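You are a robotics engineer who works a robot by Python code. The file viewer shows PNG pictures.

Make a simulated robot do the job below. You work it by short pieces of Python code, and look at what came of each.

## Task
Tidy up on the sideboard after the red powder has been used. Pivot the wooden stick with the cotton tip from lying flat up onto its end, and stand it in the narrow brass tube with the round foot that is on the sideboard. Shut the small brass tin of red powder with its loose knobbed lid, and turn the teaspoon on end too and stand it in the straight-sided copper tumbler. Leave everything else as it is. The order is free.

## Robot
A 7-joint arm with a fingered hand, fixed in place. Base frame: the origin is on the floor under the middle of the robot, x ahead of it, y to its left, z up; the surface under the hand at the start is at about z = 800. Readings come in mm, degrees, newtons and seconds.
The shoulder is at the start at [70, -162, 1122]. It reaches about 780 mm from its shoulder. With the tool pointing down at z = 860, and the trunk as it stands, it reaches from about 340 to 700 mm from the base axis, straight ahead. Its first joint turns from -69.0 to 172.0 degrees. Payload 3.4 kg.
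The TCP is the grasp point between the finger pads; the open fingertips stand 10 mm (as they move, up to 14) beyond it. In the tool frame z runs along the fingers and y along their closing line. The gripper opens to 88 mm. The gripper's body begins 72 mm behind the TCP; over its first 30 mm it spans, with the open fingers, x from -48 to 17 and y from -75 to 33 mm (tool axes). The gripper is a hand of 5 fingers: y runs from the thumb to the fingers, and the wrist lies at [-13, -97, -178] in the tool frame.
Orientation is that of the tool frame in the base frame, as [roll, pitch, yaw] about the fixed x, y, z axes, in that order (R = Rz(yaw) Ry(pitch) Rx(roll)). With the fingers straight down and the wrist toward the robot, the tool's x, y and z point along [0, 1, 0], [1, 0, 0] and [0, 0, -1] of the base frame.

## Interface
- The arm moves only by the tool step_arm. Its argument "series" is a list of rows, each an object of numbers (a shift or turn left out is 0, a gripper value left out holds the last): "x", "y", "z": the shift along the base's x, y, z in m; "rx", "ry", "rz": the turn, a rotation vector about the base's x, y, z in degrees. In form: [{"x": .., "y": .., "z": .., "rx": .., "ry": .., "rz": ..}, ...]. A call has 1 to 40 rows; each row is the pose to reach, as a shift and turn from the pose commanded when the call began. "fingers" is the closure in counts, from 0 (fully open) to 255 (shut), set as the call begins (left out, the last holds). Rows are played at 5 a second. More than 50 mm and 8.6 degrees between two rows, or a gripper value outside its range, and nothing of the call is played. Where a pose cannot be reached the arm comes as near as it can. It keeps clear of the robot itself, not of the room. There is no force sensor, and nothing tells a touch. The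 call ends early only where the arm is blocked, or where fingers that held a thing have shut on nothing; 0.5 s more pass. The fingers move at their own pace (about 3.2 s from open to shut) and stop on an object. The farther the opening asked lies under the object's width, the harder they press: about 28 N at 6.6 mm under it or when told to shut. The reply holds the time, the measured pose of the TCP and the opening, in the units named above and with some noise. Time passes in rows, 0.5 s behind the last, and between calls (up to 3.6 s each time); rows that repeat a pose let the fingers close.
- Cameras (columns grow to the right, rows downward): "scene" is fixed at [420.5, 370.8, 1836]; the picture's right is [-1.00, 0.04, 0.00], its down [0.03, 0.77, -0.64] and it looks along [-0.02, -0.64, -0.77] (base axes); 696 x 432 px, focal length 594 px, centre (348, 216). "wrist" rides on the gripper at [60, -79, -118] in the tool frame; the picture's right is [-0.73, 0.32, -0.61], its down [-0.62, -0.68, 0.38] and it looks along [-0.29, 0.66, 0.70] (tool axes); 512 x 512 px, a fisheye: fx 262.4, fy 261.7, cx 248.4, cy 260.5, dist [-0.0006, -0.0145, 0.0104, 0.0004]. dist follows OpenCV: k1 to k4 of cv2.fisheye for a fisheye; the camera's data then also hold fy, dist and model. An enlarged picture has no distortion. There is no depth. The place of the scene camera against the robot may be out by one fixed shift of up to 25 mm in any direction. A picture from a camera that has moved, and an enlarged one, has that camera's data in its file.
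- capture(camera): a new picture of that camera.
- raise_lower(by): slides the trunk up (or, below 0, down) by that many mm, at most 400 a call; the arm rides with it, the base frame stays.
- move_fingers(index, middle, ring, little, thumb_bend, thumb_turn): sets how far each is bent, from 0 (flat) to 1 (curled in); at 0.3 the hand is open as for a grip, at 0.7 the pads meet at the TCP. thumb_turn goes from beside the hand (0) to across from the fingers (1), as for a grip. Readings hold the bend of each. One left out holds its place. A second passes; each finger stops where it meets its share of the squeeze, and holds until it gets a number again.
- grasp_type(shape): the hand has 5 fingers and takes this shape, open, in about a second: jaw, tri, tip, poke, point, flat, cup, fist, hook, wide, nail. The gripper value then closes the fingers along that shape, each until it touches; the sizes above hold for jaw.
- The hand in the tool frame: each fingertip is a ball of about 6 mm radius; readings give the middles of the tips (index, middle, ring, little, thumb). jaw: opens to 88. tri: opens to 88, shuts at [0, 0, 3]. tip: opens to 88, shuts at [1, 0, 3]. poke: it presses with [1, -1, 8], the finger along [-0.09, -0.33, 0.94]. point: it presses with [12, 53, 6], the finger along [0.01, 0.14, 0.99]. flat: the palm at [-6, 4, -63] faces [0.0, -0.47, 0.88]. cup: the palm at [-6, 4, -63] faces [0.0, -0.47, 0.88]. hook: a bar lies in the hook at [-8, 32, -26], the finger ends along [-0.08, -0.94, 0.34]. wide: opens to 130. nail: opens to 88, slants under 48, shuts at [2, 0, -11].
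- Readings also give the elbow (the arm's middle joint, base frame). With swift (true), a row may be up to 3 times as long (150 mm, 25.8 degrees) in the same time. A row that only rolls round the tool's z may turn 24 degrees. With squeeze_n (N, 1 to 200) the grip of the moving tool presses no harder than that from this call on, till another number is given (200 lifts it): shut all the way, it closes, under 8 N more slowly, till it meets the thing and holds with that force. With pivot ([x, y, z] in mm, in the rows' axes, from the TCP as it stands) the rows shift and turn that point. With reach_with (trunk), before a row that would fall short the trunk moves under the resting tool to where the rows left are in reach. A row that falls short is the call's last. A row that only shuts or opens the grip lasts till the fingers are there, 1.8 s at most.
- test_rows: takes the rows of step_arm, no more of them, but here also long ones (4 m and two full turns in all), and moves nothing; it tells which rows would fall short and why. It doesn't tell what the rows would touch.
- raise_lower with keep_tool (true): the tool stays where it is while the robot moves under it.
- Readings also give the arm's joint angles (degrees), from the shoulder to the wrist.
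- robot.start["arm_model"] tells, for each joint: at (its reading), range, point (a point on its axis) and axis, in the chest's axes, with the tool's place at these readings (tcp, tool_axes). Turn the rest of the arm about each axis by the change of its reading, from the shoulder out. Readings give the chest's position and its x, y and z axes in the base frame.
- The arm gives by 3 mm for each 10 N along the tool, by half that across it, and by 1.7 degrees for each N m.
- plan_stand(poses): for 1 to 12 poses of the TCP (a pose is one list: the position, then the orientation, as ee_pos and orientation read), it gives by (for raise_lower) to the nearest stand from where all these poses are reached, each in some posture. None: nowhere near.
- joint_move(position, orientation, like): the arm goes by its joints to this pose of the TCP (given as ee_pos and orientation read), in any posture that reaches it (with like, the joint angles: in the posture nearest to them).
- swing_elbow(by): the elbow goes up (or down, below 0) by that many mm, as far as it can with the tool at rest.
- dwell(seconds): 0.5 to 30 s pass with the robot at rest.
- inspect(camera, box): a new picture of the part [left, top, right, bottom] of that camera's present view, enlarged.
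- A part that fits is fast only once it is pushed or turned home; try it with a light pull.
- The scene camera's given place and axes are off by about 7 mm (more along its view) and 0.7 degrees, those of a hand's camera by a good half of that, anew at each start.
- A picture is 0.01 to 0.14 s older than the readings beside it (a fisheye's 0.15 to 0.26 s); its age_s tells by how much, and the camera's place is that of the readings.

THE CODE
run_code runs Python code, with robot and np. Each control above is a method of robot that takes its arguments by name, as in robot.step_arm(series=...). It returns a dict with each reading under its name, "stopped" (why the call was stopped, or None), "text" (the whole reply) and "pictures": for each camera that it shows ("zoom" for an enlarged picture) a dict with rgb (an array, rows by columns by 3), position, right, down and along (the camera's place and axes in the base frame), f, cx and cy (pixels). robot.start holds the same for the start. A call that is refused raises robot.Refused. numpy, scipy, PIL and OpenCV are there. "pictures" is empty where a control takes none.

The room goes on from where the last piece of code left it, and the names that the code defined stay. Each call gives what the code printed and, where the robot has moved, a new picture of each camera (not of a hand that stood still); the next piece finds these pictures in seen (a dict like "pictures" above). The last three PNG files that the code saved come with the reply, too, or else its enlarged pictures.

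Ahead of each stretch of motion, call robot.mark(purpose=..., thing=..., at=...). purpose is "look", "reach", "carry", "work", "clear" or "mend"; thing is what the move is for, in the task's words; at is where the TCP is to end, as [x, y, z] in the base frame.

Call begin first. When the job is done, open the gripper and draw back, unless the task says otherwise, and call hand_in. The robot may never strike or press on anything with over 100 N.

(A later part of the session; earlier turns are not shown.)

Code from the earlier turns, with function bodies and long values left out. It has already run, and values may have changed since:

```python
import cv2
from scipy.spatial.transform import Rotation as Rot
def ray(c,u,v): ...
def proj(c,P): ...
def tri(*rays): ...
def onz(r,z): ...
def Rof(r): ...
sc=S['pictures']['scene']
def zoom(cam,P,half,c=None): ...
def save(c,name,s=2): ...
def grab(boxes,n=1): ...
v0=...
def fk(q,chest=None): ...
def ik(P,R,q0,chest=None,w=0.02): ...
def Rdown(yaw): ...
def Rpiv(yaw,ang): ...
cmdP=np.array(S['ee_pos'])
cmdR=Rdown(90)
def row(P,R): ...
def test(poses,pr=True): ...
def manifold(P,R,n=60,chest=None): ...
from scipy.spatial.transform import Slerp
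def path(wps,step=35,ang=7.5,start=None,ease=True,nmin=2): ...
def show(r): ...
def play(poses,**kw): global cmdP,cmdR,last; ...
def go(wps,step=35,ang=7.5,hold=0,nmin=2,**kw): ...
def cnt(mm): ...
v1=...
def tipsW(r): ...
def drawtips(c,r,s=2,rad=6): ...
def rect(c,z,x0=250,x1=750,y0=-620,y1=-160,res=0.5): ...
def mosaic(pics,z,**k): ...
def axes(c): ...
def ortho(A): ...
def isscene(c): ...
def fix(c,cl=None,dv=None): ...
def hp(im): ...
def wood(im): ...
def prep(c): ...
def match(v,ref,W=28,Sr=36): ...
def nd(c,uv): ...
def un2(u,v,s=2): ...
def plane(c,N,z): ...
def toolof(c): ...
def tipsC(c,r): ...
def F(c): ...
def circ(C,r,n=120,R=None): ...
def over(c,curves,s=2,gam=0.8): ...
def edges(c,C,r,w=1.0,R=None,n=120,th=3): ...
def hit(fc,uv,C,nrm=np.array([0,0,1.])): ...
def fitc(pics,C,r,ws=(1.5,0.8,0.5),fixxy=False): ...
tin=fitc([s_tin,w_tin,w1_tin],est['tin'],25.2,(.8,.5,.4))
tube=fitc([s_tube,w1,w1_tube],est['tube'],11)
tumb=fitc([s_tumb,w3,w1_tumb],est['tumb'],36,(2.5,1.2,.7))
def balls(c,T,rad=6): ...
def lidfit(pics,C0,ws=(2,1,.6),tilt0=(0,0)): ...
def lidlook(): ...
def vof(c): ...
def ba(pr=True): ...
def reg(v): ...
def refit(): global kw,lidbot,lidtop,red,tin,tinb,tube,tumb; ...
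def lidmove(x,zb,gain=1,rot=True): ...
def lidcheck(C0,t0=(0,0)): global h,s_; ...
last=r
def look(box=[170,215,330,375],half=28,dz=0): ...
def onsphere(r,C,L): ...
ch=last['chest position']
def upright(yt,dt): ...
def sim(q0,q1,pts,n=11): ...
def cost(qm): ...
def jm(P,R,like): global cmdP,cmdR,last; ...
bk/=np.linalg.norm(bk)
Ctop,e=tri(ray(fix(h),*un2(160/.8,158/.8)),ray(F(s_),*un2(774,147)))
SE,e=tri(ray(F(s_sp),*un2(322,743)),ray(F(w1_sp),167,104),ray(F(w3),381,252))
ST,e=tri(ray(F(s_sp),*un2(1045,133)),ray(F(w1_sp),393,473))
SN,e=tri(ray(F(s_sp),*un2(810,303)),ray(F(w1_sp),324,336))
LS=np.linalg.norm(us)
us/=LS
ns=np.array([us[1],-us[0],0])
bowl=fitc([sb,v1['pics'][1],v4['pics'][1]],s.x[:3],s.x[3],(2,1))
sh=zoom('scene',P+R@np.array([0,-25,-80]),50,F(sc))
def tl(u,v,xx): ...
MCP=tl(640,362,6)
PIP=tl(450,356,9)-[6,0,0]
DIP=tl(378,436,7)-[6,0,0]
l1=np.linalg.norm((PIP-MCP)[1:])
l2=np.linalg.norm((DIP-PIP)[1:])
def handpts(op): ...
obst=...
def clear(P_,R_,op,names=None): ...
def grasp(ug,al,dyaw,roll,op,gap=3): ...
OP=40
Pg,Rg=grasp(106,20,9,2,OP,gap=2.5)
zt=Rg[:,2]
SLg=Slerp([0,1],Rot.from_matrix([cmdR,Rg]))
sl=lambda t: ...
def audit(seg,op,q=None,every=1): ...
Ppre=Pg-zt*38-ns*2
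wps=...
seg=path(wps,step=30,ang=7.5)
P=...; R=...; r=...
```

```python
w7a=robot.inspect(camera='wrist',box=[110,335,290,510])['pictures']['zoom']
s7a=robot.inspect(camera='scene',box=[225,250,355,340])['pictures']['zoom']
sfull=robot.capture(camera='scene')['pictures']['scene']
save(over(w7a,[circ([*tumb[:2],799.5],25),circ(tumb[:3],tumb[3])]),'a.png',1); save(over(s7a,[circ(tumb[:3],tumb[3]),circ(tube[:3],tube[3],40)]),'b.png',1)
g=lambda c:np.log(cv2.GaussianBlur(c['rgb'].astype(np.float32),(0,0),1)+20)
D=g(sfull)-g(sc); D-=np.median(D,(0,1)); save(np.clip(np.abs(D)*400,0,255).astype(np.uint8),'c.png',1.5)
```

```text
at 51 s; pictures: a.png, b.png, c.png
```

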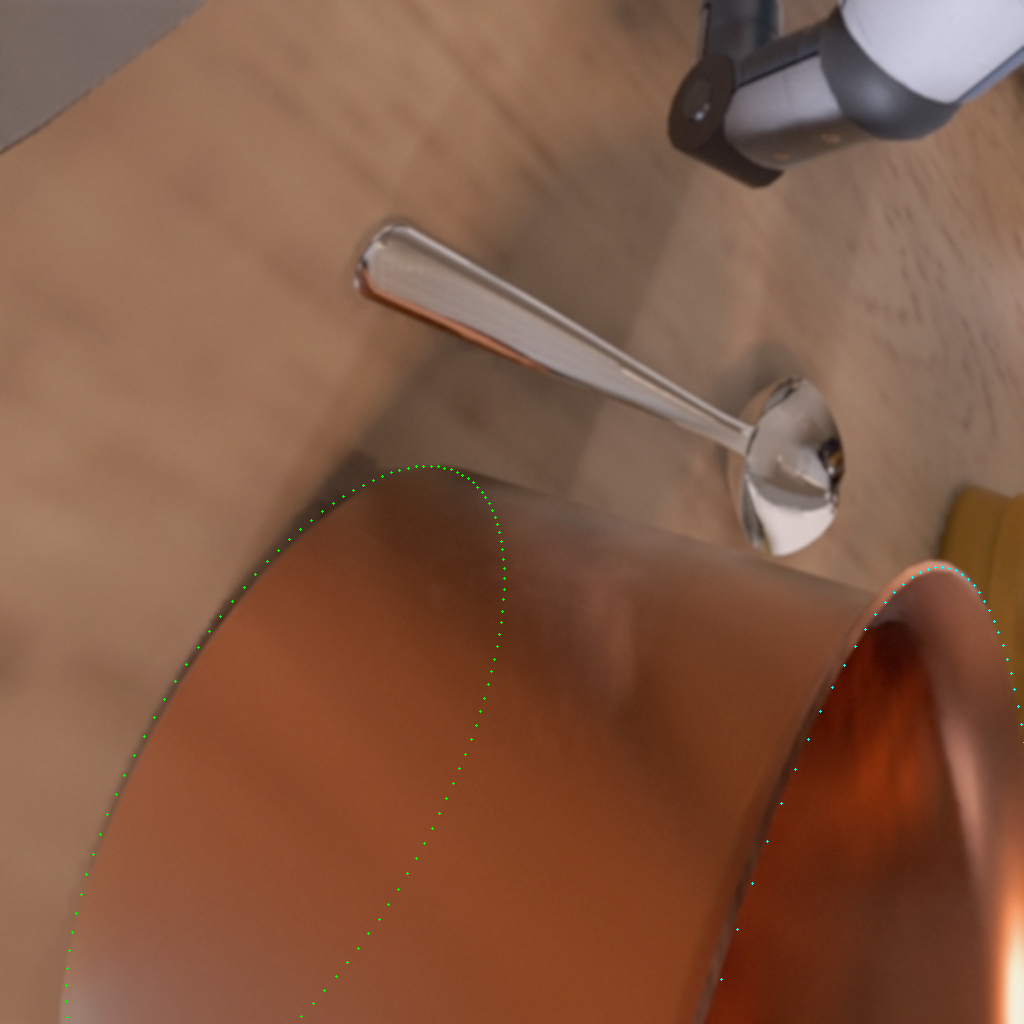

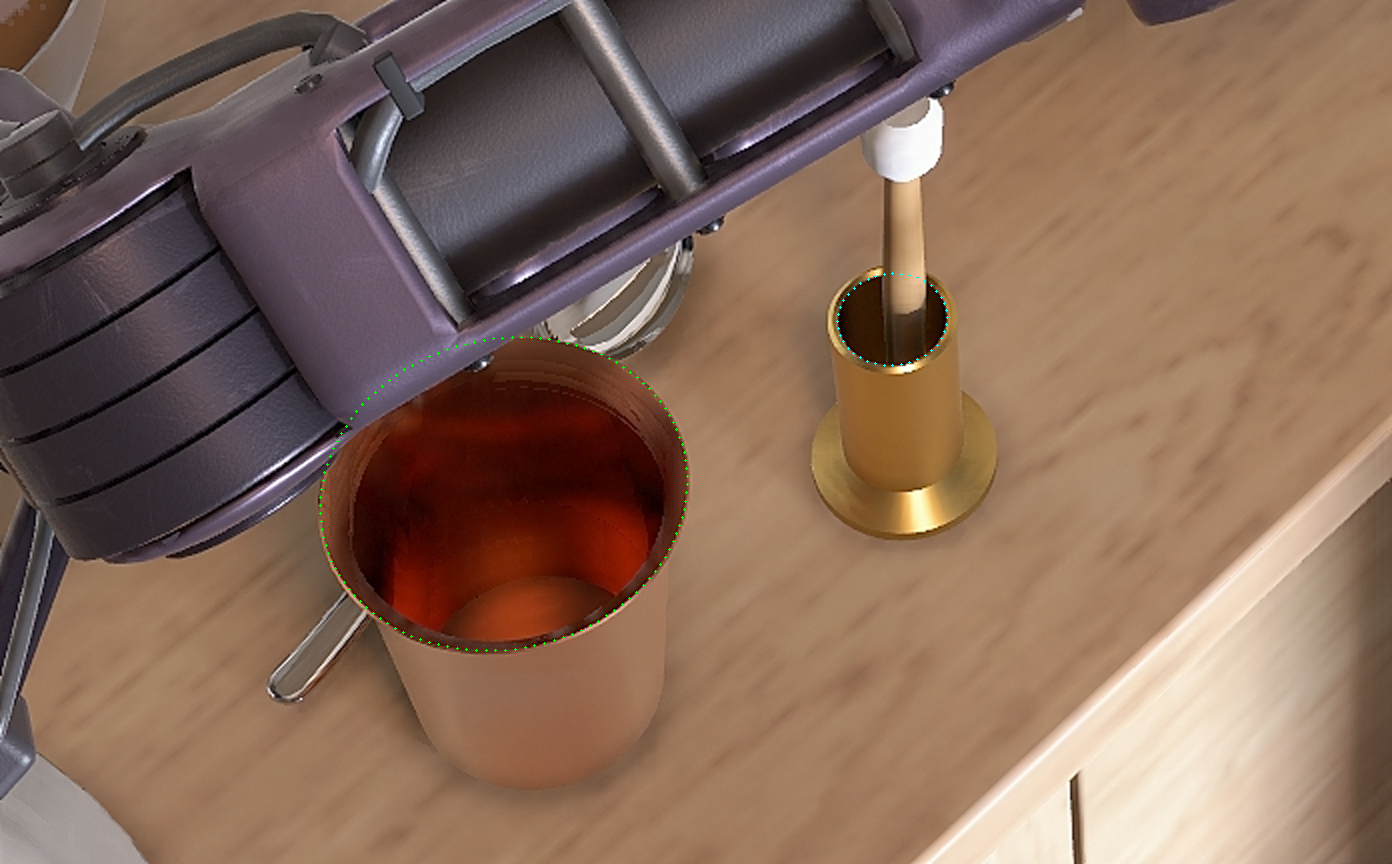

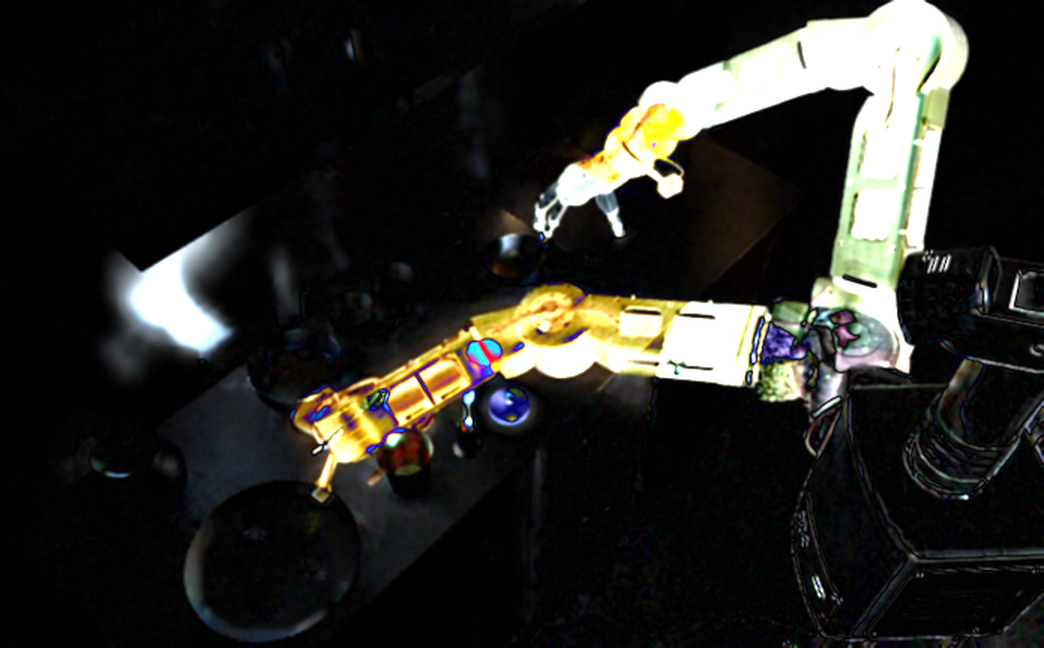

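```python
SE2,e=tri(ray(F(s7a),*un2(279,693)),ray(F(w7a),*un2(370,247))); print(SE2,e,onz(ray(F(s7a),*un2(279,693)),801.8),onz(ray(F(w7a),*un2(370,247)),801.8))
SN2=onz(ray(F(w7a),*un2(750,441)),813.3); print(SN2,np.linalg.norm((SN2-SE2)[:2]),np.linalg.norm((SN-SE)[:2]))
print(onz(ray(F(s7a),*un2(540,338)),813.3))
u2=SE2-SN2; u2[2]=0; u2/=np.linalg.norm(u2); n2=np.array([u2[1],-u2[0],0]); ST2=SE2-u2*LS; ST2[2]=ST[2]; y2=np.degrees(np.arctan2(u2[1],u2[0])); print(ST2,y2)
for k,(c,r_,zt_) in obst.items(): print(k,(np.r_[c,0]-ST2)@u2,(np.r_[c,0]-ST2)@n2)
sp=zoom('scene',[712,-125,815],65,F(sc))
pl=fitc([sp,v1['pics'][0],v0['pics'][0]],[716,-125,815],116,(8,5,3,1.5,1))
save(over(sp,[circ(pl[:3],pl[3])]),'a.png',.7)
```

```text
[ 607.4  -232.06  800.41] [array([ 0.01,  0.25, -0.14]), array([-0.01, -0.25,  0.14])] [ 607.18 -231.58  801.8 ] [ 607.9  -230.95  801.8 ]
[ 554.76 -303.29  813.3 ] 88.57035983086261 93.16007224255058
[ 555.05 -309.97  813.3 ]
[ 524.89 -343.69  810.5 ] 53.530314635141295
bowl 75.31787132809437 179.60865109877395
tumb 106.10964980297416 -43.32298620940029
stick 9.812108694921346 -72.60019982378635
tin -113.82164922328043 -6.620036890206503
plate 287.0817010012664 20.4777643389609
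[ 717.   -124.39  817.88  107.29] 209 0.249
at 51 s; pictures: a.png
```

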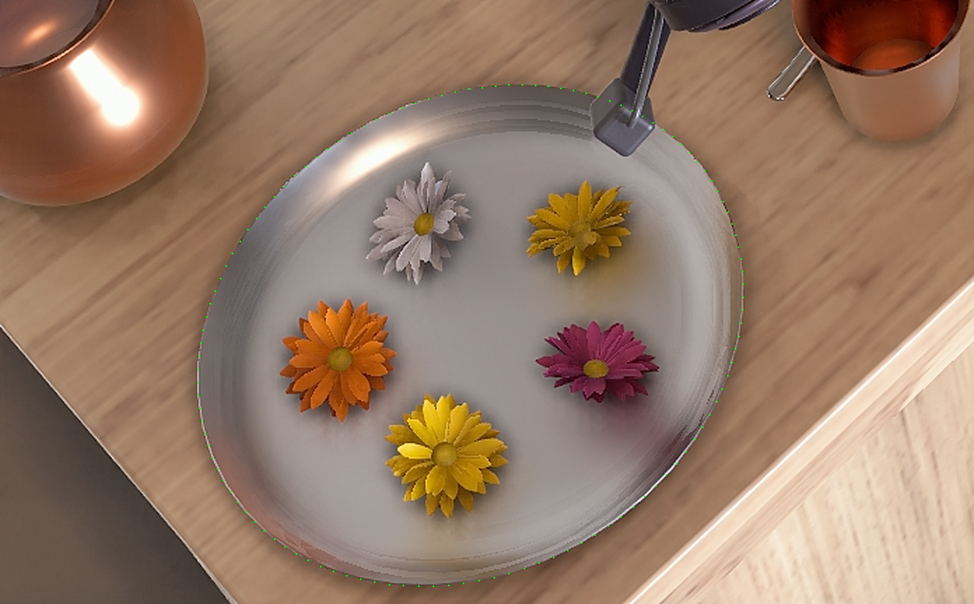

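```python
SE2=np.array([607.3,-231.8,801.5]); SN2=np.array([553.3,-307.5,813.3])
print(tri(ray(F(s7a),*un2(540,338)),ray(F(w7a),*un2(750,441))))
u2=SE2-SN2; u2[2]=0; u2/=np.linalg.norm(u2); n2=np.array([u2[1],-u2[0],0]); ST2=SE2-u2*LS; ST2[2]=0; y2=np.degrees(np.arctan2(u2[1],u2[0])); print(ST2,y2)
prof=lambda u:np.interp(u,[0,45,57,70,84,94,107,121,132,139],[810.5,813.1,813.2,810.9,808,805.7,803.6,801.9,801.4,801.8])
wid=lambda u:np.interp(u,[45,55,69,82,94,107,121,139],[5,4.6,5.7,6.8,7.5,8.2,8.6,8.6])
def spoonpts(O,u_):
    n_=np.array([u_[1],-u_[0],0]); return np.array([np.r_[O[:2],0]+u_*a+n_*s*wid(a)/2+[0,0,prof(a)] for a in np.arange(45,139,3) for s in (-1,1)]+[np.r_[O[:2],0]+u_*(22.5+22.5*np.cos(t))+n_*14*np.sin(t)+[0,0,811.5+1.3*np.cos(t)] for t in np.linspace(0,2*np.pi,30)])
save(over(w7a,[spoonpts(ST2,u2)]),'a.png',1)
obst=dict(bowl=(bowl[:2],65.5,862),stick=(Ctop[:2],10,919),tube=(tube[:2],14,854),tin=(tin[:2],29,850),plate=(pl[:2],108,825))
tp=np.array([(np.interp(z,[799.5,805,866,876],[25,27,32,37]),z) for z in np.arange(799.5,876.6,1.5)]+[(r_,876) for r_ in range(0,37,2)])
HP={}
def clear(P_,R_,op,names=None):
    if op not in HP:
        Q,rad,nm=handpts(op); keep=[i for i,n in enumerate(nm) if n!='flange']; Q=list(Q[keep]);rad=list(rad[keep]);nm=[nm[i] for i in keep]
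        ax=np.array([0,.6,.8]); b=np.array([0,.8,-.6]); c0=np.array([-13,-97,-178.])
        for s in (20,40,60,80):
            for t in np.linspace(0,2*np.pi,14,endpoint=False): Q.append(c0+ax*s+26*(np.cos(t)*b+np.sin(t)*np.array([1,0,0]))); rad.append(9); nm.append('flange')
        for x in (-5,-15,-28): Q.append(np.array([x,-45,-100.])); rad.append(19); nm.append('thenar')
        HP[op]=np.array(Q),np.array(rad),nm
    Q,rad,nm=HP[op]; W=P_+Q@R_.T; o={}
    for k,(c,r_,zt) in obst.items():
        dr=np.linalg.norm(W[:,:2]-c,axis=1)-r_; dz=W[:,2]-zt
        d=np.where((dr>0)&(dz>0),np.hypot(dr,dz),np.maximum(dr,dz))-rad; o[k]=(round(d.min(),1),nm[d.argmin()])
    rr=np.linalg.norm(W[:,:2]-tumb[:2],axis=1); d=np.hypot(rr[:,None]-tp[:,0],W[:,2:3]-tp[:,1]).min(1)
    d=np.where((W[:,2]<876)&(rr<np.interp(W[:,2],[799.5,805,866,876],[25,27,32,37])),-d,d)-rad; o['tumb']=(round(d.min(),1),nm[d.argmin()])
    d=W[:,2]-rad-799.4; o['top']=(round(d.min(),1),nm[d.argmin()])
    return {k:(float(a),b) for k,(a,b) in o.items() if not names or k in names}
def Rhand(yaw,al,roll): return Rdown(yaw)@Rot.from_euler('x',-roll,degrees=True).as_matrix()@Rot.from_euler('y',-al,degrees=True).as_matrix()
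op=18; tht=np.array([2,-16,-12]); out=[]; qn=np.array(last['joint angles'])
for up in (68,72,76):
  for yaw in (45,54,65,75,85,95):
    for al in (-20,-10,0,10,20):
      for roll in (0,-10,-20):
        R_=Rhand(yaw,al,roll); P_=ST2+u2*up-n2*12+[0,0,811]-R_@tht; c=clear(P_,R_,op,['tumb','stick','top'])
        out.append((min(c['tumb'][0],c['stick'][0]),up,yaw,al,roll,c))
out=[o for o in out if o[5]['top'][0]>-1.5]; out.sort(key=lambda o:-o[0])
for o in out[:25]: print(o)
```

```text
(array([ 553.87, -308.12,  812.26]), [array([-1.16,  1.7 , -1.27]), array([ 1.16, -1.7 ,  1.27])])
[ 526.69 -344.81    0.  ] 54.49813654234917
(10.1, 76, 95, -20, 0, {'stick': (10.1, 'cam'), 'tumb': (10.1, 't3'), 'top': (3.9, 'i3')})
(8.4, 68, 85, -20, 0, {'stick': (8.4, 'flange'), 'tumb': (15.9, 't3'), 'top': (3.9, 'i3')})
(7.8, 72, 95, -20, 0, {'stick': (7.8, 'cam'), 'tumb': (12.9, 't3'), 'top': (3.9, 'i3')})
(7.4, 68, 95, -10, 0, {'stick': (7.4, 'flange'), 'tumb': (14.1, 't1'), 'top': (3.9, 'i3')})
(6.7, 72, 85, -20, 0, {'stick': (6.7, 'flange'), 'tumb': (12.7, 't3'), 'top': (3.9, 'i3')})
(6.2, 72, 95, -10, 0, {'stick': (6.2, 'flange'), 'tumb': (10.7, 't1'), 'top': (3.9, 'i3')})
(5.9, 68, 95, -20, 0, {'stick': (5.9, 'cam'), 'tumb': (15.9, 't3'), 'top': (3.9, 'i3')})
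(5.5, 76, 95, -10, 0, {'stick': (5.5, 'flange'), 'tumb': (7.4, 't1'), 'top': (3.9, 'i3')})
(4.5, 76, 85, -20, 0, {'stick': (4.5, 'flange'), 'tumb': (9.5, 't3'), 'top': (3.9, 'i3')})
(2.9, 68, 65, 0, -10, {'stick': (14.5, 'flange'), 'tumb': (2.9, 't1'), 'top': (-1.4, 'i3')})
(2.7, 68, 75, 0, -10, {'stick': (15.9, 'flange'), 'tumb': (2.7, 't1'), 'top': (-1.4, 'i3')})
(2.4, 68, 85, 0, -10, {'stick': (17.3, 'flange'), 'tumb': (2.4, 't1'), 'top': (-1.4, 'i3')})
(2.0, 68, 95, 0, -10, {'stick': (20.8, 'flange'), 'tumb': (2.0, 't1'), 'top': (-1.4, 'i3')})
(1.9, 68, 95, 0, 0, {'stick': (1.9, 'flange'), 'tumb': (2.9, 't1'), 'top': (4.0, 'i3')})
(1.6, 68, 54, 0, -10, {'stick': (15.2, 'flange'), 'tumb': (1.6, 't1'), 'top': (-1.4, 'i3')})
(0.5, 68, 85, -10, 0, {'stick': (0.5, 'flange'), 'tumb': (12.7, 't1'), 'top': (3.9, 'i3')})
(-0.0, 72, 65, 0, -10, {'stick': (17.3, 'flange'), 'tumb': (-0.0, 't1'), 'top': (-1.4, 'i3')})
(-0.2, 68, 45, 0, -10, {'stick': (16.8, 'flange'), 'tumb': (-0.2, 't1'), 'top': (-1.4, 'i3')})
(-0.2, 72, 75, 0, -10, {'stick': (17.9, 'flange'), 'tumb': (-0.2, 't1'), 'top': (-1.4, 'i3')})
(-0.5, 72, 85, -10, 0, {'stick': (-0.5, 'flange'), 'tumb': (9.3, 't1'), 'top': (3.9, 'i3')})
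(-0.5, 72, 85, 0, -10, {'stick': (19.6, 'flange'), 'tumb': (-0.5, 't1'), 'top': (-1.4, 'i3')})
(-0.5, 72, 95, 0, 0, {'stick': (1.9, 'flange'), 'tumb': (-0.5, 't1'), 'top': (4.0, 'i3')})
(-0.9, 72, 95, 0, -10, {'stick': (22.5, 'flange'), 'tumb': (-0.9, 't1'), 'top': (-1.4, 'i3')})
(-1.6, 76, 85, -10, 0, {'stick': (-1.6, 'flange'), 'tumb': (5.9, 't1'), 'top': (3.9, 'i3')})
(-1.8, 68, 85, 0, 0, {'stick': (-1.8, 'flange'), 'tumb': (1.4, 't1'), 'top': (4.0, 'i3')})
at 51 s; pictures: a.png
```

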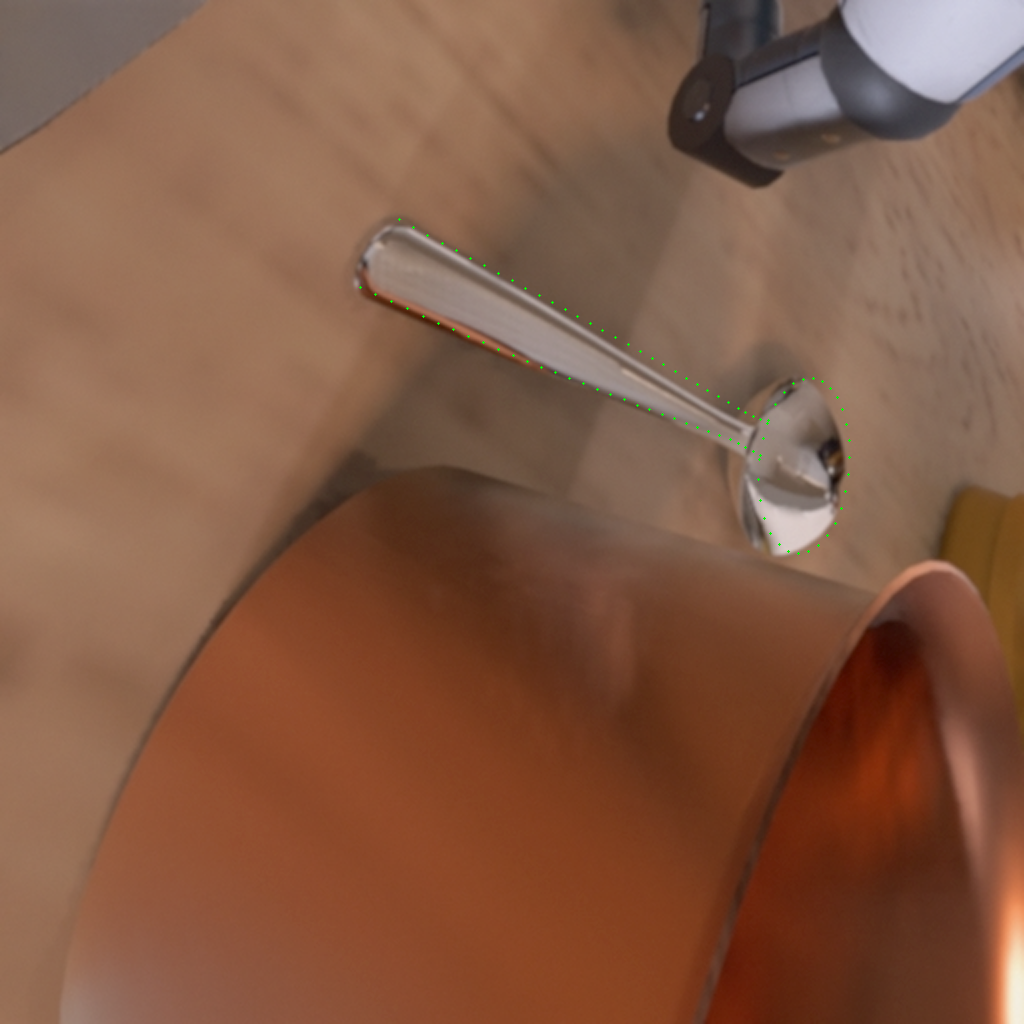

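```python
SP=spoonpts(ST2,u2)
def spclear(P_,R_,op,SP):
    Q,rad,nm=HP[op]; k=[i for i,n in enumerate(nm) if n not in('i3','t3')]; W=P_+Q[k]@R_.T
    return float((np.linalg.norm(W[:,None]-SP[None],axis=-1).min(1)-rad[k]).min().round(1))
op=16; pin=np.array([2.3,-1.5,-11.4]); out=[]
for up in (52,56,60):
  for yaw in (54,60,66):
    for al in (-10,-5,0,5,10):
      for roll in (-5,-10,-15,-20):
        R_=Rhand(yaw,al,roll); P_=ST2+u2*up+[0,0,812]-R_@pin; c=clear(P_,R_,op,['tumb','stick','top'])
        out.append((min(c['tumb'][0],c['stick'][0]),up,yaw,al,roll,c,spclear(P_,R_,op,SP)))
out.sort(key=lambda o:-o[0])
for o in [o for o in out if o[-1]>2 and o[5]['top'][0]>0][:22]: print(o)
```

```text
(24.1, 52, 66, -10, -20, {'stick': (24.1, 'flange'), 'tumb': (27.1, 't1'), 'top': (0.2, 'i3')}, 3.2)
(23.6, 56, 66, -10, -20, {'stick': (24.3, 'flange'), 'tumb': (23.6, 't2'), 'top': (0.2, 'i3')}, 4.0)
(23.5, 52, 66, -5, -20, {'stick': (25.2, 'flange'), 'tumb': (23.5, 't1'), 'top': (0.2, 'i3')}, 4.4)
(22.1, 52, 60, -5, -20, {'stick': (23.5, 'flange'), 'tumb': (22.1, 't1'), 'top': (0.2, 'i3')}, 3.6)
(20.7, 56, 60, -10, -20, {'stick': (21.2, 'flange'), 'tumb': (20.7, 't2'), 'top': (0.2, 'i3')}, 3.4)
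(20.6, 52, 54, -5, -20, {'stick': (21.3, 'flange'), 'tumb': (20.6, 't1'), 'top': (0.2, 'i3')}, 2.7)
(20.6, 52, 60, -10, -20, {'stick': (20.6, 'flange'), 'tumb': (24.6, 't2'), 'top': (0.2, 'i3')}, 2.3)
(20.2, 56, 66, -5, -20, {'stick': (26.2, 'flange'), 'tumb': (20.2, 't1'), 'top': (0.2, 'i3')}, 5.2)
(19.8, 52, 66, 0, -20, {'stick': (27.6, 'flange'), 'tumb': (19.8, 't1'), 'top': (0.3, 'i3')}, 5.5)
(19.8, 60, 66, -10, -20, {'stick': (24.9, 'flange'), 'tumb': (19.8, 't2'), 'top': (0.2, 'i3')}, 5.2)
(18.9, 56, 60, -5, -20, {'stick': (24.6, 'flange'), 'tumb': (18.9, 't1'), 'top': (0.2, 'i3')}, 4.6)
(18.7, 52, 60, 0, -20, {'stick': (26.8, 'flange'), 'tumb': (18.7, 't1'), 'top': (0.3, 'i3')}, 4.7)
(17.9, 56, 54, -10, -20, {'stick': (18.2, 'flange'), 'tumb': (17.9, 't2'), 'top': (0.2, 'i3')}, 2.3)
(17.6, 52, 54, 0, -20, {'stick': (25.5, 'flange'), 'tumb': (17.6, 't1'), 'top': (0.3, 'i3')}, 3.9)
(17.0, 60, 66, -5, -20, {'stick': (27.5, 'flange'), 'tumb': (17.0, 't1'), 'top': (0.2, 'i3')}, 6.0)
(16.9, 56, 54, -5, -20, {'stick': (22.0, 'flange'), 'tumb': (16.9, 't1'), 'top': (0.2, 'i3')}, 3.7)
(16.9, 60, 60, -10, -20, {'stick': (22.2, 'flange'), 'tumb': (16.9, 't2'), 'top': (0.2, 'i3')}, 3.9)
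(16.7, 52, 66, 0, -15, {'stick': (16.7, 'flange'), 'tumb': (18.1, 't1'), 'top': (1.6, 'i3')}, 5.9)
(16.5, 56, 66, 0, -20, {'stick': (29.2, 'flange'), 'tumb': (16.5, 't1'), 'top': (0.3, 'i3')}, 6.4)
(15.9, 52, 60, 0, -15, {'stick': (15.9, 'flange'), 'tumb': (16.9, 't1'), 'top': (1.6, 'i3')}, 5.2)
(15.8, 60, 66, -5, -15, {'stick': (16.5, 'flange'), 'tumb': (15.8, 't1'), 'top': (1.5, 'i3')}, 6.0)
(15.6, 56, 60, 0, -20, {'stick': (27.9, 'flange'), 'tumb': (15.6, 't1'), 'top': (0.3, 'i3')}, 5.8)
at 51 s; pictures: none, as the robot has not moved
```

```python
Rn=Rhand(57,0,-16); Cn=ST2+u2*56+[0,0,812]; Pn=Cn-Rn@pin
SLn=Slerp([0,1],Rot.from_matrix([cmdR,Rn]))
wps=[(Pn+n2*38+u2*14+[0,0,29],SLn(.68).as_matrix()),(Pn+[0,0,20],Rn)]
seg=path(wps,step=20,ang=6)
def audit(seg,op,q=None,every=1):
    q=np.array(last['joint angles']) if q is None else q
    for i,(P_,R_) in enumerate(seg):
        q,e=ik(P_,R_,q,ch); c=clear(P_,R_,op); top=c.pop('top'); k=min(c,key=lambda k:c[k][0]); J=fk(q,ch)[2]
        fa=np.linalg.norm(np.linspace(J[4],J[5],20)-Ctop,axis=1).min()
        if i%every==0 or i==len(seg)-1: print(i,P_.round(),q.round(),round(e,1),k,c[k],'top',top,'forearm-stick',round(fa))
    return q
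audit(seg[:4],40); q=audit(seg+[(Pn,Rn)],16); r=test(seg+[(Pn,Rn),(Pn+n2*55,Rn)])
```

```text
0 [ 649. -293.  832.] [ 81.  27. -99.  51.  49. -74.  67.] 0.0 bowl (10.6, 'i1') top (35.7, 't3') forearm-stick 127
1 [ 635. -301.  831.] [ 81.  33. -98.  58.  51. -74.  67.] 0.0 bowl (4.5, 'i1') top (34.4, 'i3') forearm-stick 123
2 [ 616. -308.  831.] [ 81.  39. -96.  65.  55. -73.  67.] 0.0 bowl (5.8, 'i1') top (32.2, 'i3') forearm-stick 121
3 [ 597. -311.  830.] [ 80.  44. -94.  70.  59. -71.  66.] 0.0 tumb (9.6, 't1') top (29.6, 'i3') forearm-stick 119
0 [ 649. -293.  832.] [ 81.  27. -99.  51.  49. -74.  67.] 0.0 bowl (14.6, 'i1') top (35.6, 'i3') forearm-stick 127
1 [ 635. -301.  831.] [ 81.  33. -98.  58.  51. -74.  67.] 0.0 bowl (9.9, 'i1') top (34.9, 'i3') forearm-stick 123
2 [ 616. -308.  831.] [ 81.  39. -96.  65.  55. -73.  67.] 0.0 bowl (12.5, 'i1') top (33.6, 'i3') forearm-stick 121
3 [ 597. -311.  830.] [ 80.  44. -94.  70.  59. -71.  66.] 0.0 tumb (15.2, 't1') top (31.8, 'i3') forearm-stick 119
4 [ 577. -308.  827.] [ 79.  48. -93.  76.  62. -70.  67.] 0.0 tumb (11.4, 't1') top (28.1, 'i3') forearm-stick 115
5 [ 563. -303.  823.] [ 78.  51. -92.  80.  64. -69.  68.] 0.0 tumb (9.1, 't1') top (23.5, 'i3') forearm-stick 110
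6 [ 557. -300.  821.] [ 78.  52. -92.  81.  64. -69.  69.] 0.0 tumb (8.5, 't1') top (21.3, 'i3') forearm-stick 107
7 [ 557. -300.  801.] [ 76.  51. -92.  80.  63. -66.  69.] 0.0 tumb (13.4, 't1') top (1.3, 'i3') forearm-stick 88
every row is in reach
at 51 s; pictures: scene, wrist
```

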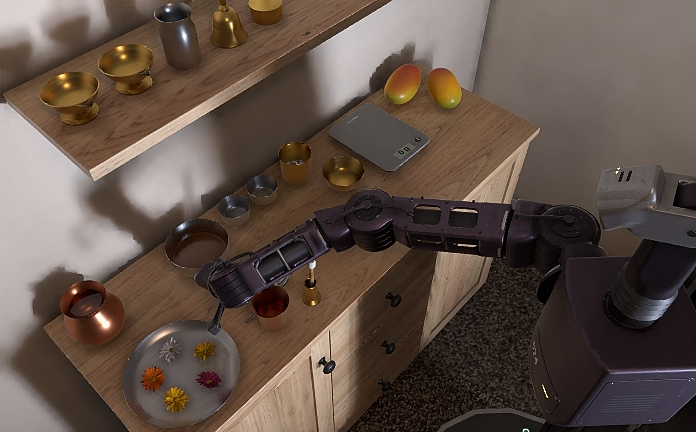

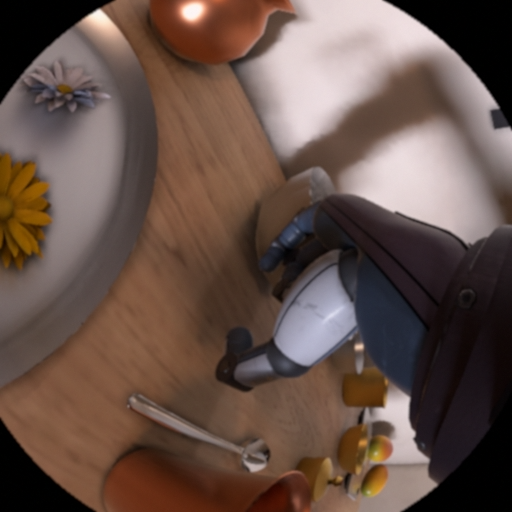

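```python
Rn=Rhand(58,-3,-17); Cn=ST2+u2*55+[0,0,812.3]; Pn=Cn-Rn@pin
def best(u_,z,R_,op):
    o=[]
    for n_ in np.arange(0,85,2.):
        P_=ST2+u2*u_+n2*n_+[0,0,z]; c=clear(P_,R_,op,['bowl','tumb']); o.append((min(c['bowl'][0],c['tumb'][0],17)-n_*.001,n_))
    m=max(o); print(u_,m); return ST2+u2*u_+n2*m[1]+[0,0,z],R_
wps=[best(100,824,Rhand(55,13,-1),32),best(72,821,Rhand(57,4,-8),22),(Pn+[0,0,16]-u2*2,Rn)]
seg=path(wps,step=18,ang=6)
audit(seg[:2],40); q=audit(seg+[(Pn,Rn)],16); print(spclear(Pn,Rn,16,SP)); r=test(seg+[(Pn,Rn),(Pn+n2*55,Rn)])
mc=min(min(v[0] for k,v in clear(P_,R_,40 if i<2 else 32 if i<3 else 16).items() if k!='top') for i,(P_,R_) in enumerate(seg)); print(mc)
if mc>8 and 'every row' in r['text']:
    robot.mark(purpose='reach',thing='teaspoon',at=Pn.round(1).tolist())
    r=play(seg,fingers=cnt(16))
    v8=grab([[20,60,200,240],[140,40,320,220],[40,200,220,380],[120,330,300,510],[260,350,420,510],[130,170,310,350]]); v8['read']=last
    h,s_,P,R=look(box=[170,215,330,375],dz=40,half=50); T8=tipsC(h,last); print(T8)
    save(over(h,balls(h,T8[[0,4]])+[SP]),'a.png',1); save(over(s_,[circ(tumb[:3],tumb[3]),circ(tube[:3],tube[3],40)]),'b.png',1)
```

```text
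100 (np.float64(13.044), np.float64(56.0))
72 (np.float64(16.058), np.float64(42.0))
0 [ 650. -290.  829.] [  81.   27. -100.   52.   48.  -74.   68.] 0.0 bowl (13.8, 'i1') top (33.3, 't3') forearm-stick 126
1 [ 637. -293.  825.] [ 80.  32. -99.  60.  49. -73.  70.] 0.0 bowl (12.0, 'i1') top (29.7, 'i3') forearm-stick 118
0 [ 650. -290.  829.] [  81.   27. -100.   52.   48.  -74.   68.] 0.0 bowl (17.9, 'i1') top (33.6, 't3') forearm-stick 126
1 [ 637. -293.  825.] [ 80.  32. -99.  60.  49. -73.  70.] 0.0 bowl (17.2, 'i1') top (29.7, 'i3') forearm-stick 118
2 [ 622. -301.  823.] [ 80.  38. -97.  66.  51. -71.  71.] 0.0 tumb (15.8, 't1') top (26.7, 'i3') forearm-stick 112
3 [ 608. -310.  822.] [ 79.  43. -95.  70.  56. -68.  69.] 0.0 bowl (16.6, 'i1') top (24.6, 'i3') forearm-stick 109
4 [ 592. -310.  820.] [ 79.  47. -93.  73.  60. -66.  67.] 0.0 tumb (16.1, 't1') top (22.3, 'i3') forearm-stick 108
5 [ 575. -309.  818.] [ 78.  50. -92.  77.  63. -66.  67.] 0.0 tumb (15.0, 't1') top (19.9, 'i3') forearm-stick 106
6 [ 561. -305.  817.] [ 77.  53. -92.  80.  66. -66.  67.] 0.0 tumb (14.5, 't1') top (18.1, 'i3') forearm-stick 104
7 [ 555. -302.  817.] [ 77.  54. -92.  81.  67. -66.  67.] 0.0 tumb (14.1, 't1') top (17.3, 'i3') forearm-stick 103
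8 [ 556. -300.  801.] [ 75.  53. -92.  80.  66. -64.  68.] 0.0 tumb (17.1, 't1') top (1.3, 'i3') forearm-stick 88
5.1
every row is in reach
11.2
{'stopped': None, 't': 53.2, 'ee_pos': [554.5, -302.2, 816.4], 'orientation': [-163.1, -2.8, 57.2], 'opening': 15.9, 'bend': [0.72, 0.93, 0.95, 0.96, 0.5, 1.0], 'fingertips': [[2.1, 14.1, -9.8], [-7.6, -2.4, -39.1], [-21.0, -5.7, -45.8], [-30.3, -6.7, -51.1], [1.7, -15.2, -12.1]], 'joint angles': [77.2, 53.7, -91.5, 81.7, 66.1, -66.1, 67.7], 'elbow': [272.4, -393.5, 1076.6], 'chest position': [1.4, -2.4, 1122.6]}
err [-0.43 -0.12 -0.46] [-0.12 -0.07  0.07]
tool [ 554.93 -301.94  816.67] [ 0.    0.14 -0.19]
[[ 569.67 -309.25  822.02]
 [ 557.5  -314.79  854.36]
 [ 549.04 -325.69  861.08]
 [ 544.36 -334.03  866.  ]
 [ 546.2  -295.19  832.75]]
at 53 s; pictures: scene, wrist, a.png, b.png
```

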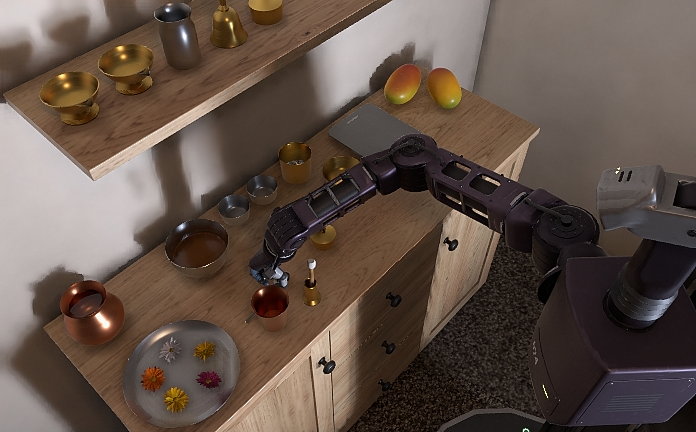

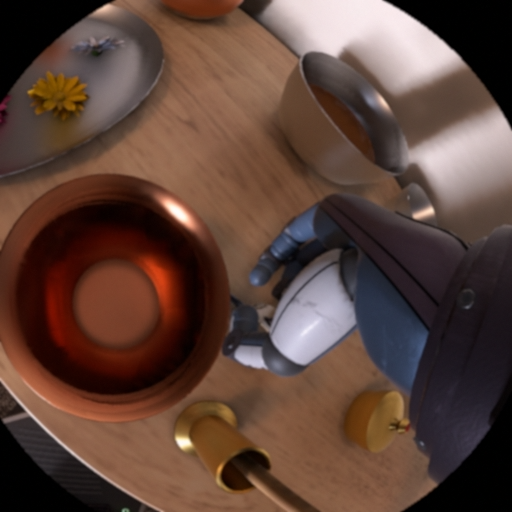

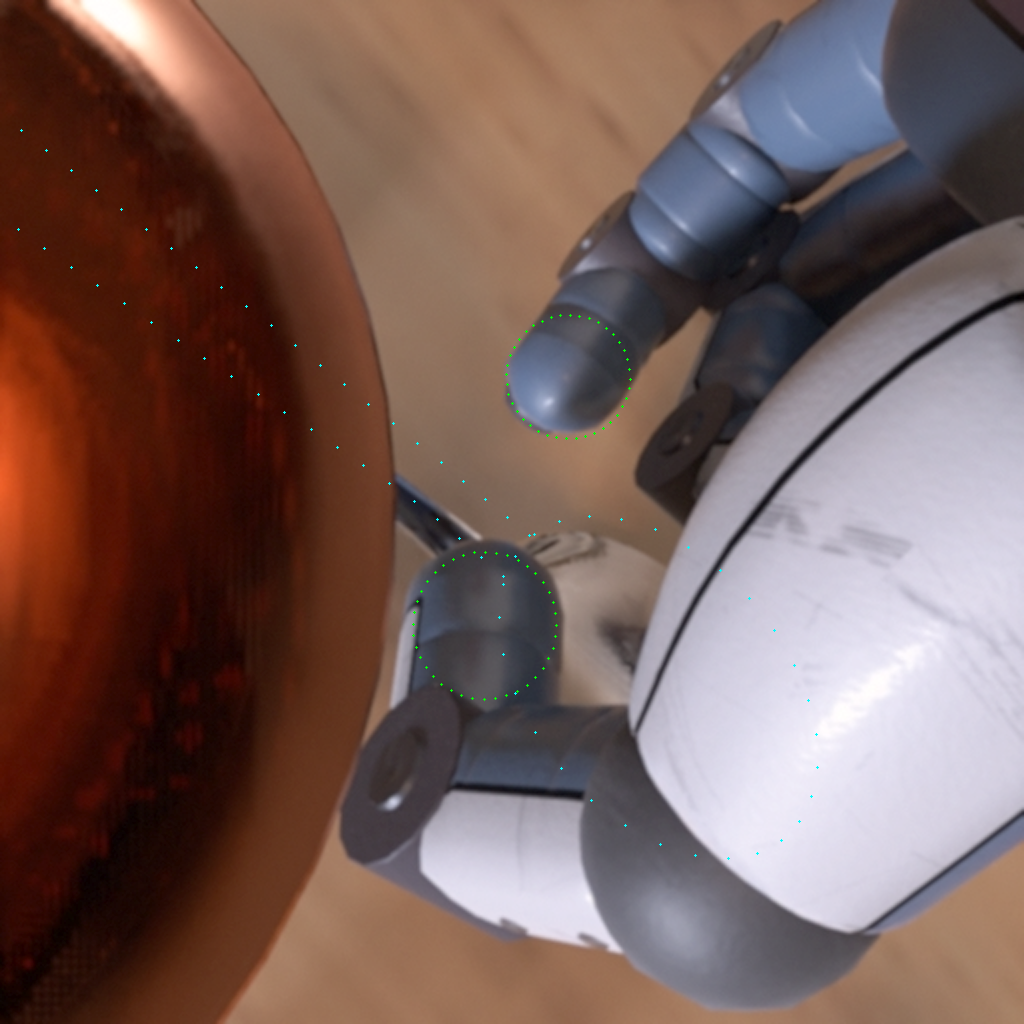

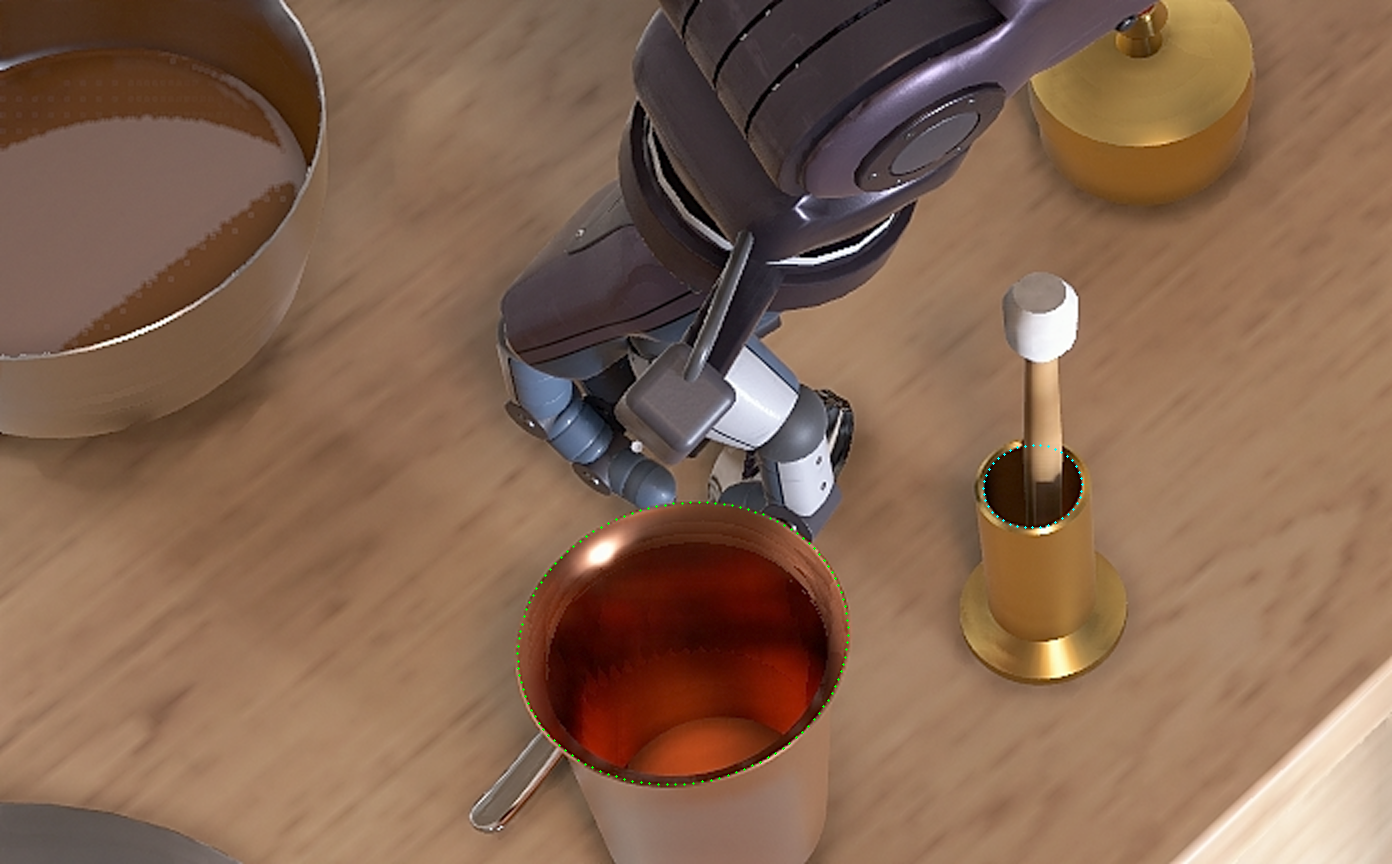

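```python
reg(v8)
for uv in [(400,497),(425,517),(455,540)]:
    Q=onz(ray(F(h),*un2(*uv)),812); print((Q-ST2)@u2,(Q-ST2)@n2)
for uv,z in [((750,441),812.5),((700,418),812.3),((650,391),811),((600,364),808.5),((500,311),803.5)]:
    Q=onz(ray(F(w7a),*un2(*uv)),z); print('w7',(Q-ST2)@u2,(Q-ST2)@n2)
print([((t-ST2)@u2,(t-ST2)@n2,t[2]) for t in T8[[0,4]]])
save(over(h,[SP,circ(tumb[:3],tumb[3],200)]),'a.png',.8)
s8=zoom('scene',Cn,22,F(sc)); save(over(s8,[SP]+balls(s8,T8[[0,4]])),'b.png',1)
```

```text
24 [-1.08  1.4   0.  ]
dv [ 1.47  0.64  0.13 -0.36 -0.14  0.03] 0.06537146426990148
58.78359605846098 -0.8598480871008278
55.50794975902815 -0.7990607830094534
51.5888562256936 -0.646199959808767
w7 48.809531471028606 -1.208572079270835
w7 66.86115655309169 -1.4315715284505959
w7 81.60365125620922 -1.0757180468006078
w7 93.44926686820543 -0.6630054996859933
w7 114.25871123921655 0.0070774662256773
[(np.float64(53.90470830505693), np.float64(14.343324760181119), np.float64(822.0191210869283)), (np.float64(51.72374098069145), np.float64(-12.934579551260253), np.float64(832.747556103551))]
at 53 s; pictures: a.png, b.png
```

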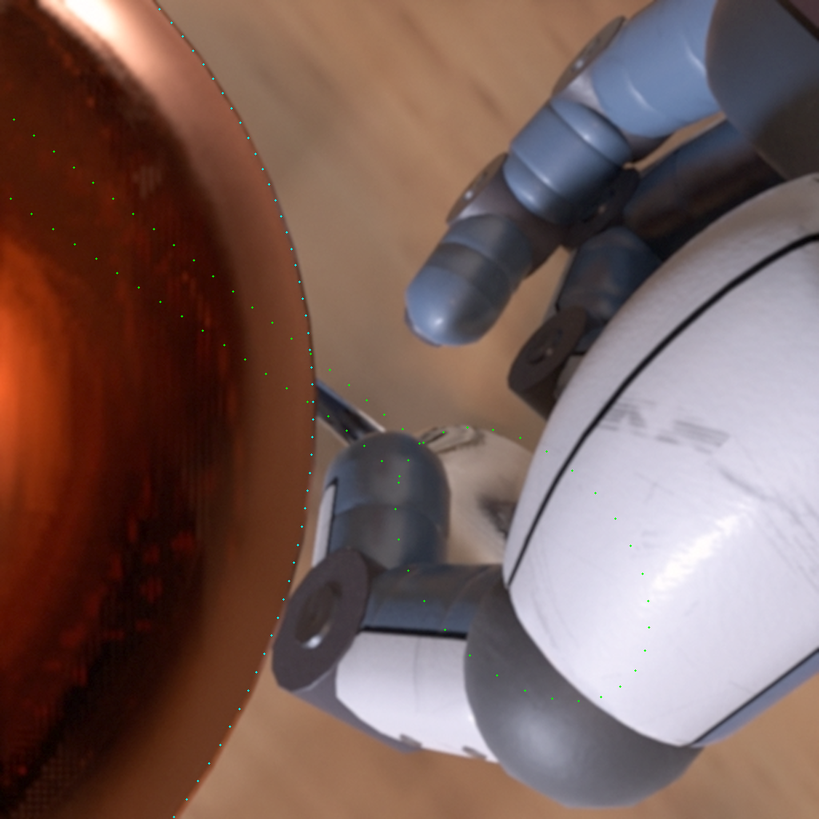

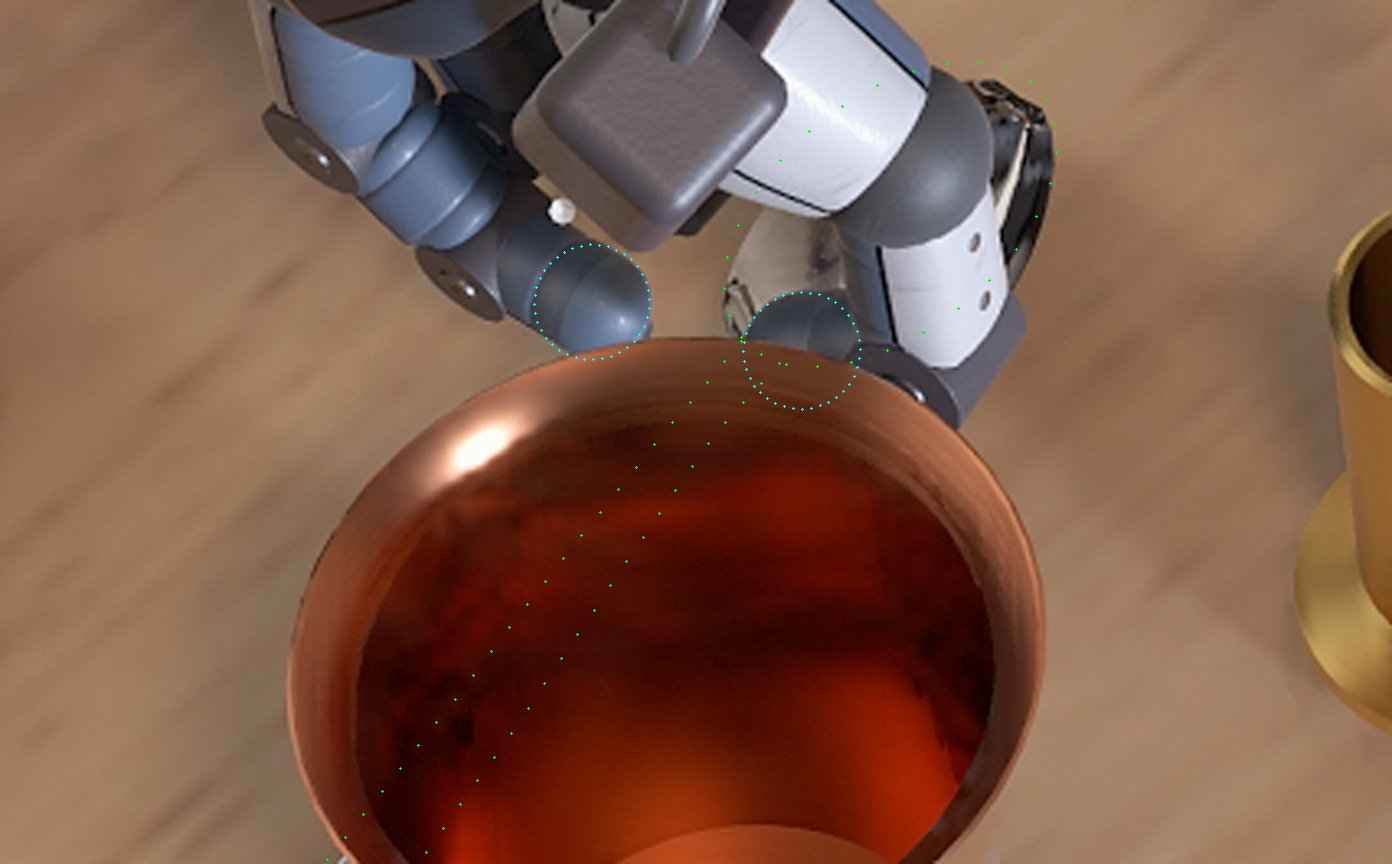

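```python
Pn2=Pn+u2*2-n2*0.8+[0,0,-0.3]; print(clear(Pn2,Rn,16))
r=go([(Pn2,Rn)],step=6)
r=play([(cmdP,Rn)],fingers=255,squeeze_n=4)
h,s_,P,R=look(box=[170,215,330,375],dz=25,half=40); T8=tipsC(h,last); print(T8)
save(over(h,[SP]),'a.png',.8); save(over(s_,[SP,circ(tumb[:3],tumb[3]),circ(tube[:3],tube[3],40)]),'b.png',1)
```

```text
{'bowl': (60.4, 'i1'), 'stick': (18.2, 'flange'), 'tube': (35.4, 't1'), 'tin': (97.0, 'l2'), 'plate': (115.6, 'i1'), 'tumb': (15.3, 't1'), 'top': (1.0, 'i3')}
{'stopped': None, 't': 54.5, 'ee_pos': [556.7, -297.9, 800.1], 'orientation': [-163.1, -2.7, 57.3], 'opening': 15.9, 'bend': [0.72, 0.93, 0.95, 0.96, 0.5, 1.0], 'fingertips': [[2.1, 14.1, -9.8], [-7.6, -2.4, -39.1], [-21.0, -5.7, -45.8], [-30.3, -6.7, -51.1], [1.7, -15.2, -12.1]], 'joint angles': [75.4, 52.2, -91.6, 79.8, 65.2, -64.4, 68.1], 'elbow': [272.5, -385.7, 1068.9], 'chest position': [1.4, -2.3, 1122.6]}
err [ 0.1   0.46 -0.46] [-0.21 -0.01  0.17]
{'stopped': None, 't': 56.1, 'ee_pos': [556.6, -297.7, 799.9], 'orientation': [-163.0, -2.6, 57.2], 'opening': 0.8, 'bend': [0.76, 0.97, 0.98, 0.99, 0.5, 1.0], 'fingertips': [[3.2, 4.3, -9.6], [-7.4, -3.0, -44.5], [-21.0, -5.7, -51.4], [-29.9, -7.3, -55.2], [2.0, -8.1, -13.0]], 'joint angles': [75.4, 52.2, -91.6, 79.8, 65.2, -64.4, 68.1], 'elbow': [272.5, -385.7, 1068.9], 'chest position': [1.5, -2.3, 1122.6]}
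err [-0.    0.66 -0.66] [-0.24  0.13  0.08]
tool [ 557.38 -296.7   800.6 ] [0.78 1.66 0.04]
[[ 564.73 -298.07  808.66]
 [ 560.82 -310.12  843.63]
 [ 552.8  -321.53  850.38]
 [ 547.53 -328.94  854.06]
 [ 554.78 -293.47  815.48]]
at 56 s; pictures: scene, wrist, a.png, b.png
```

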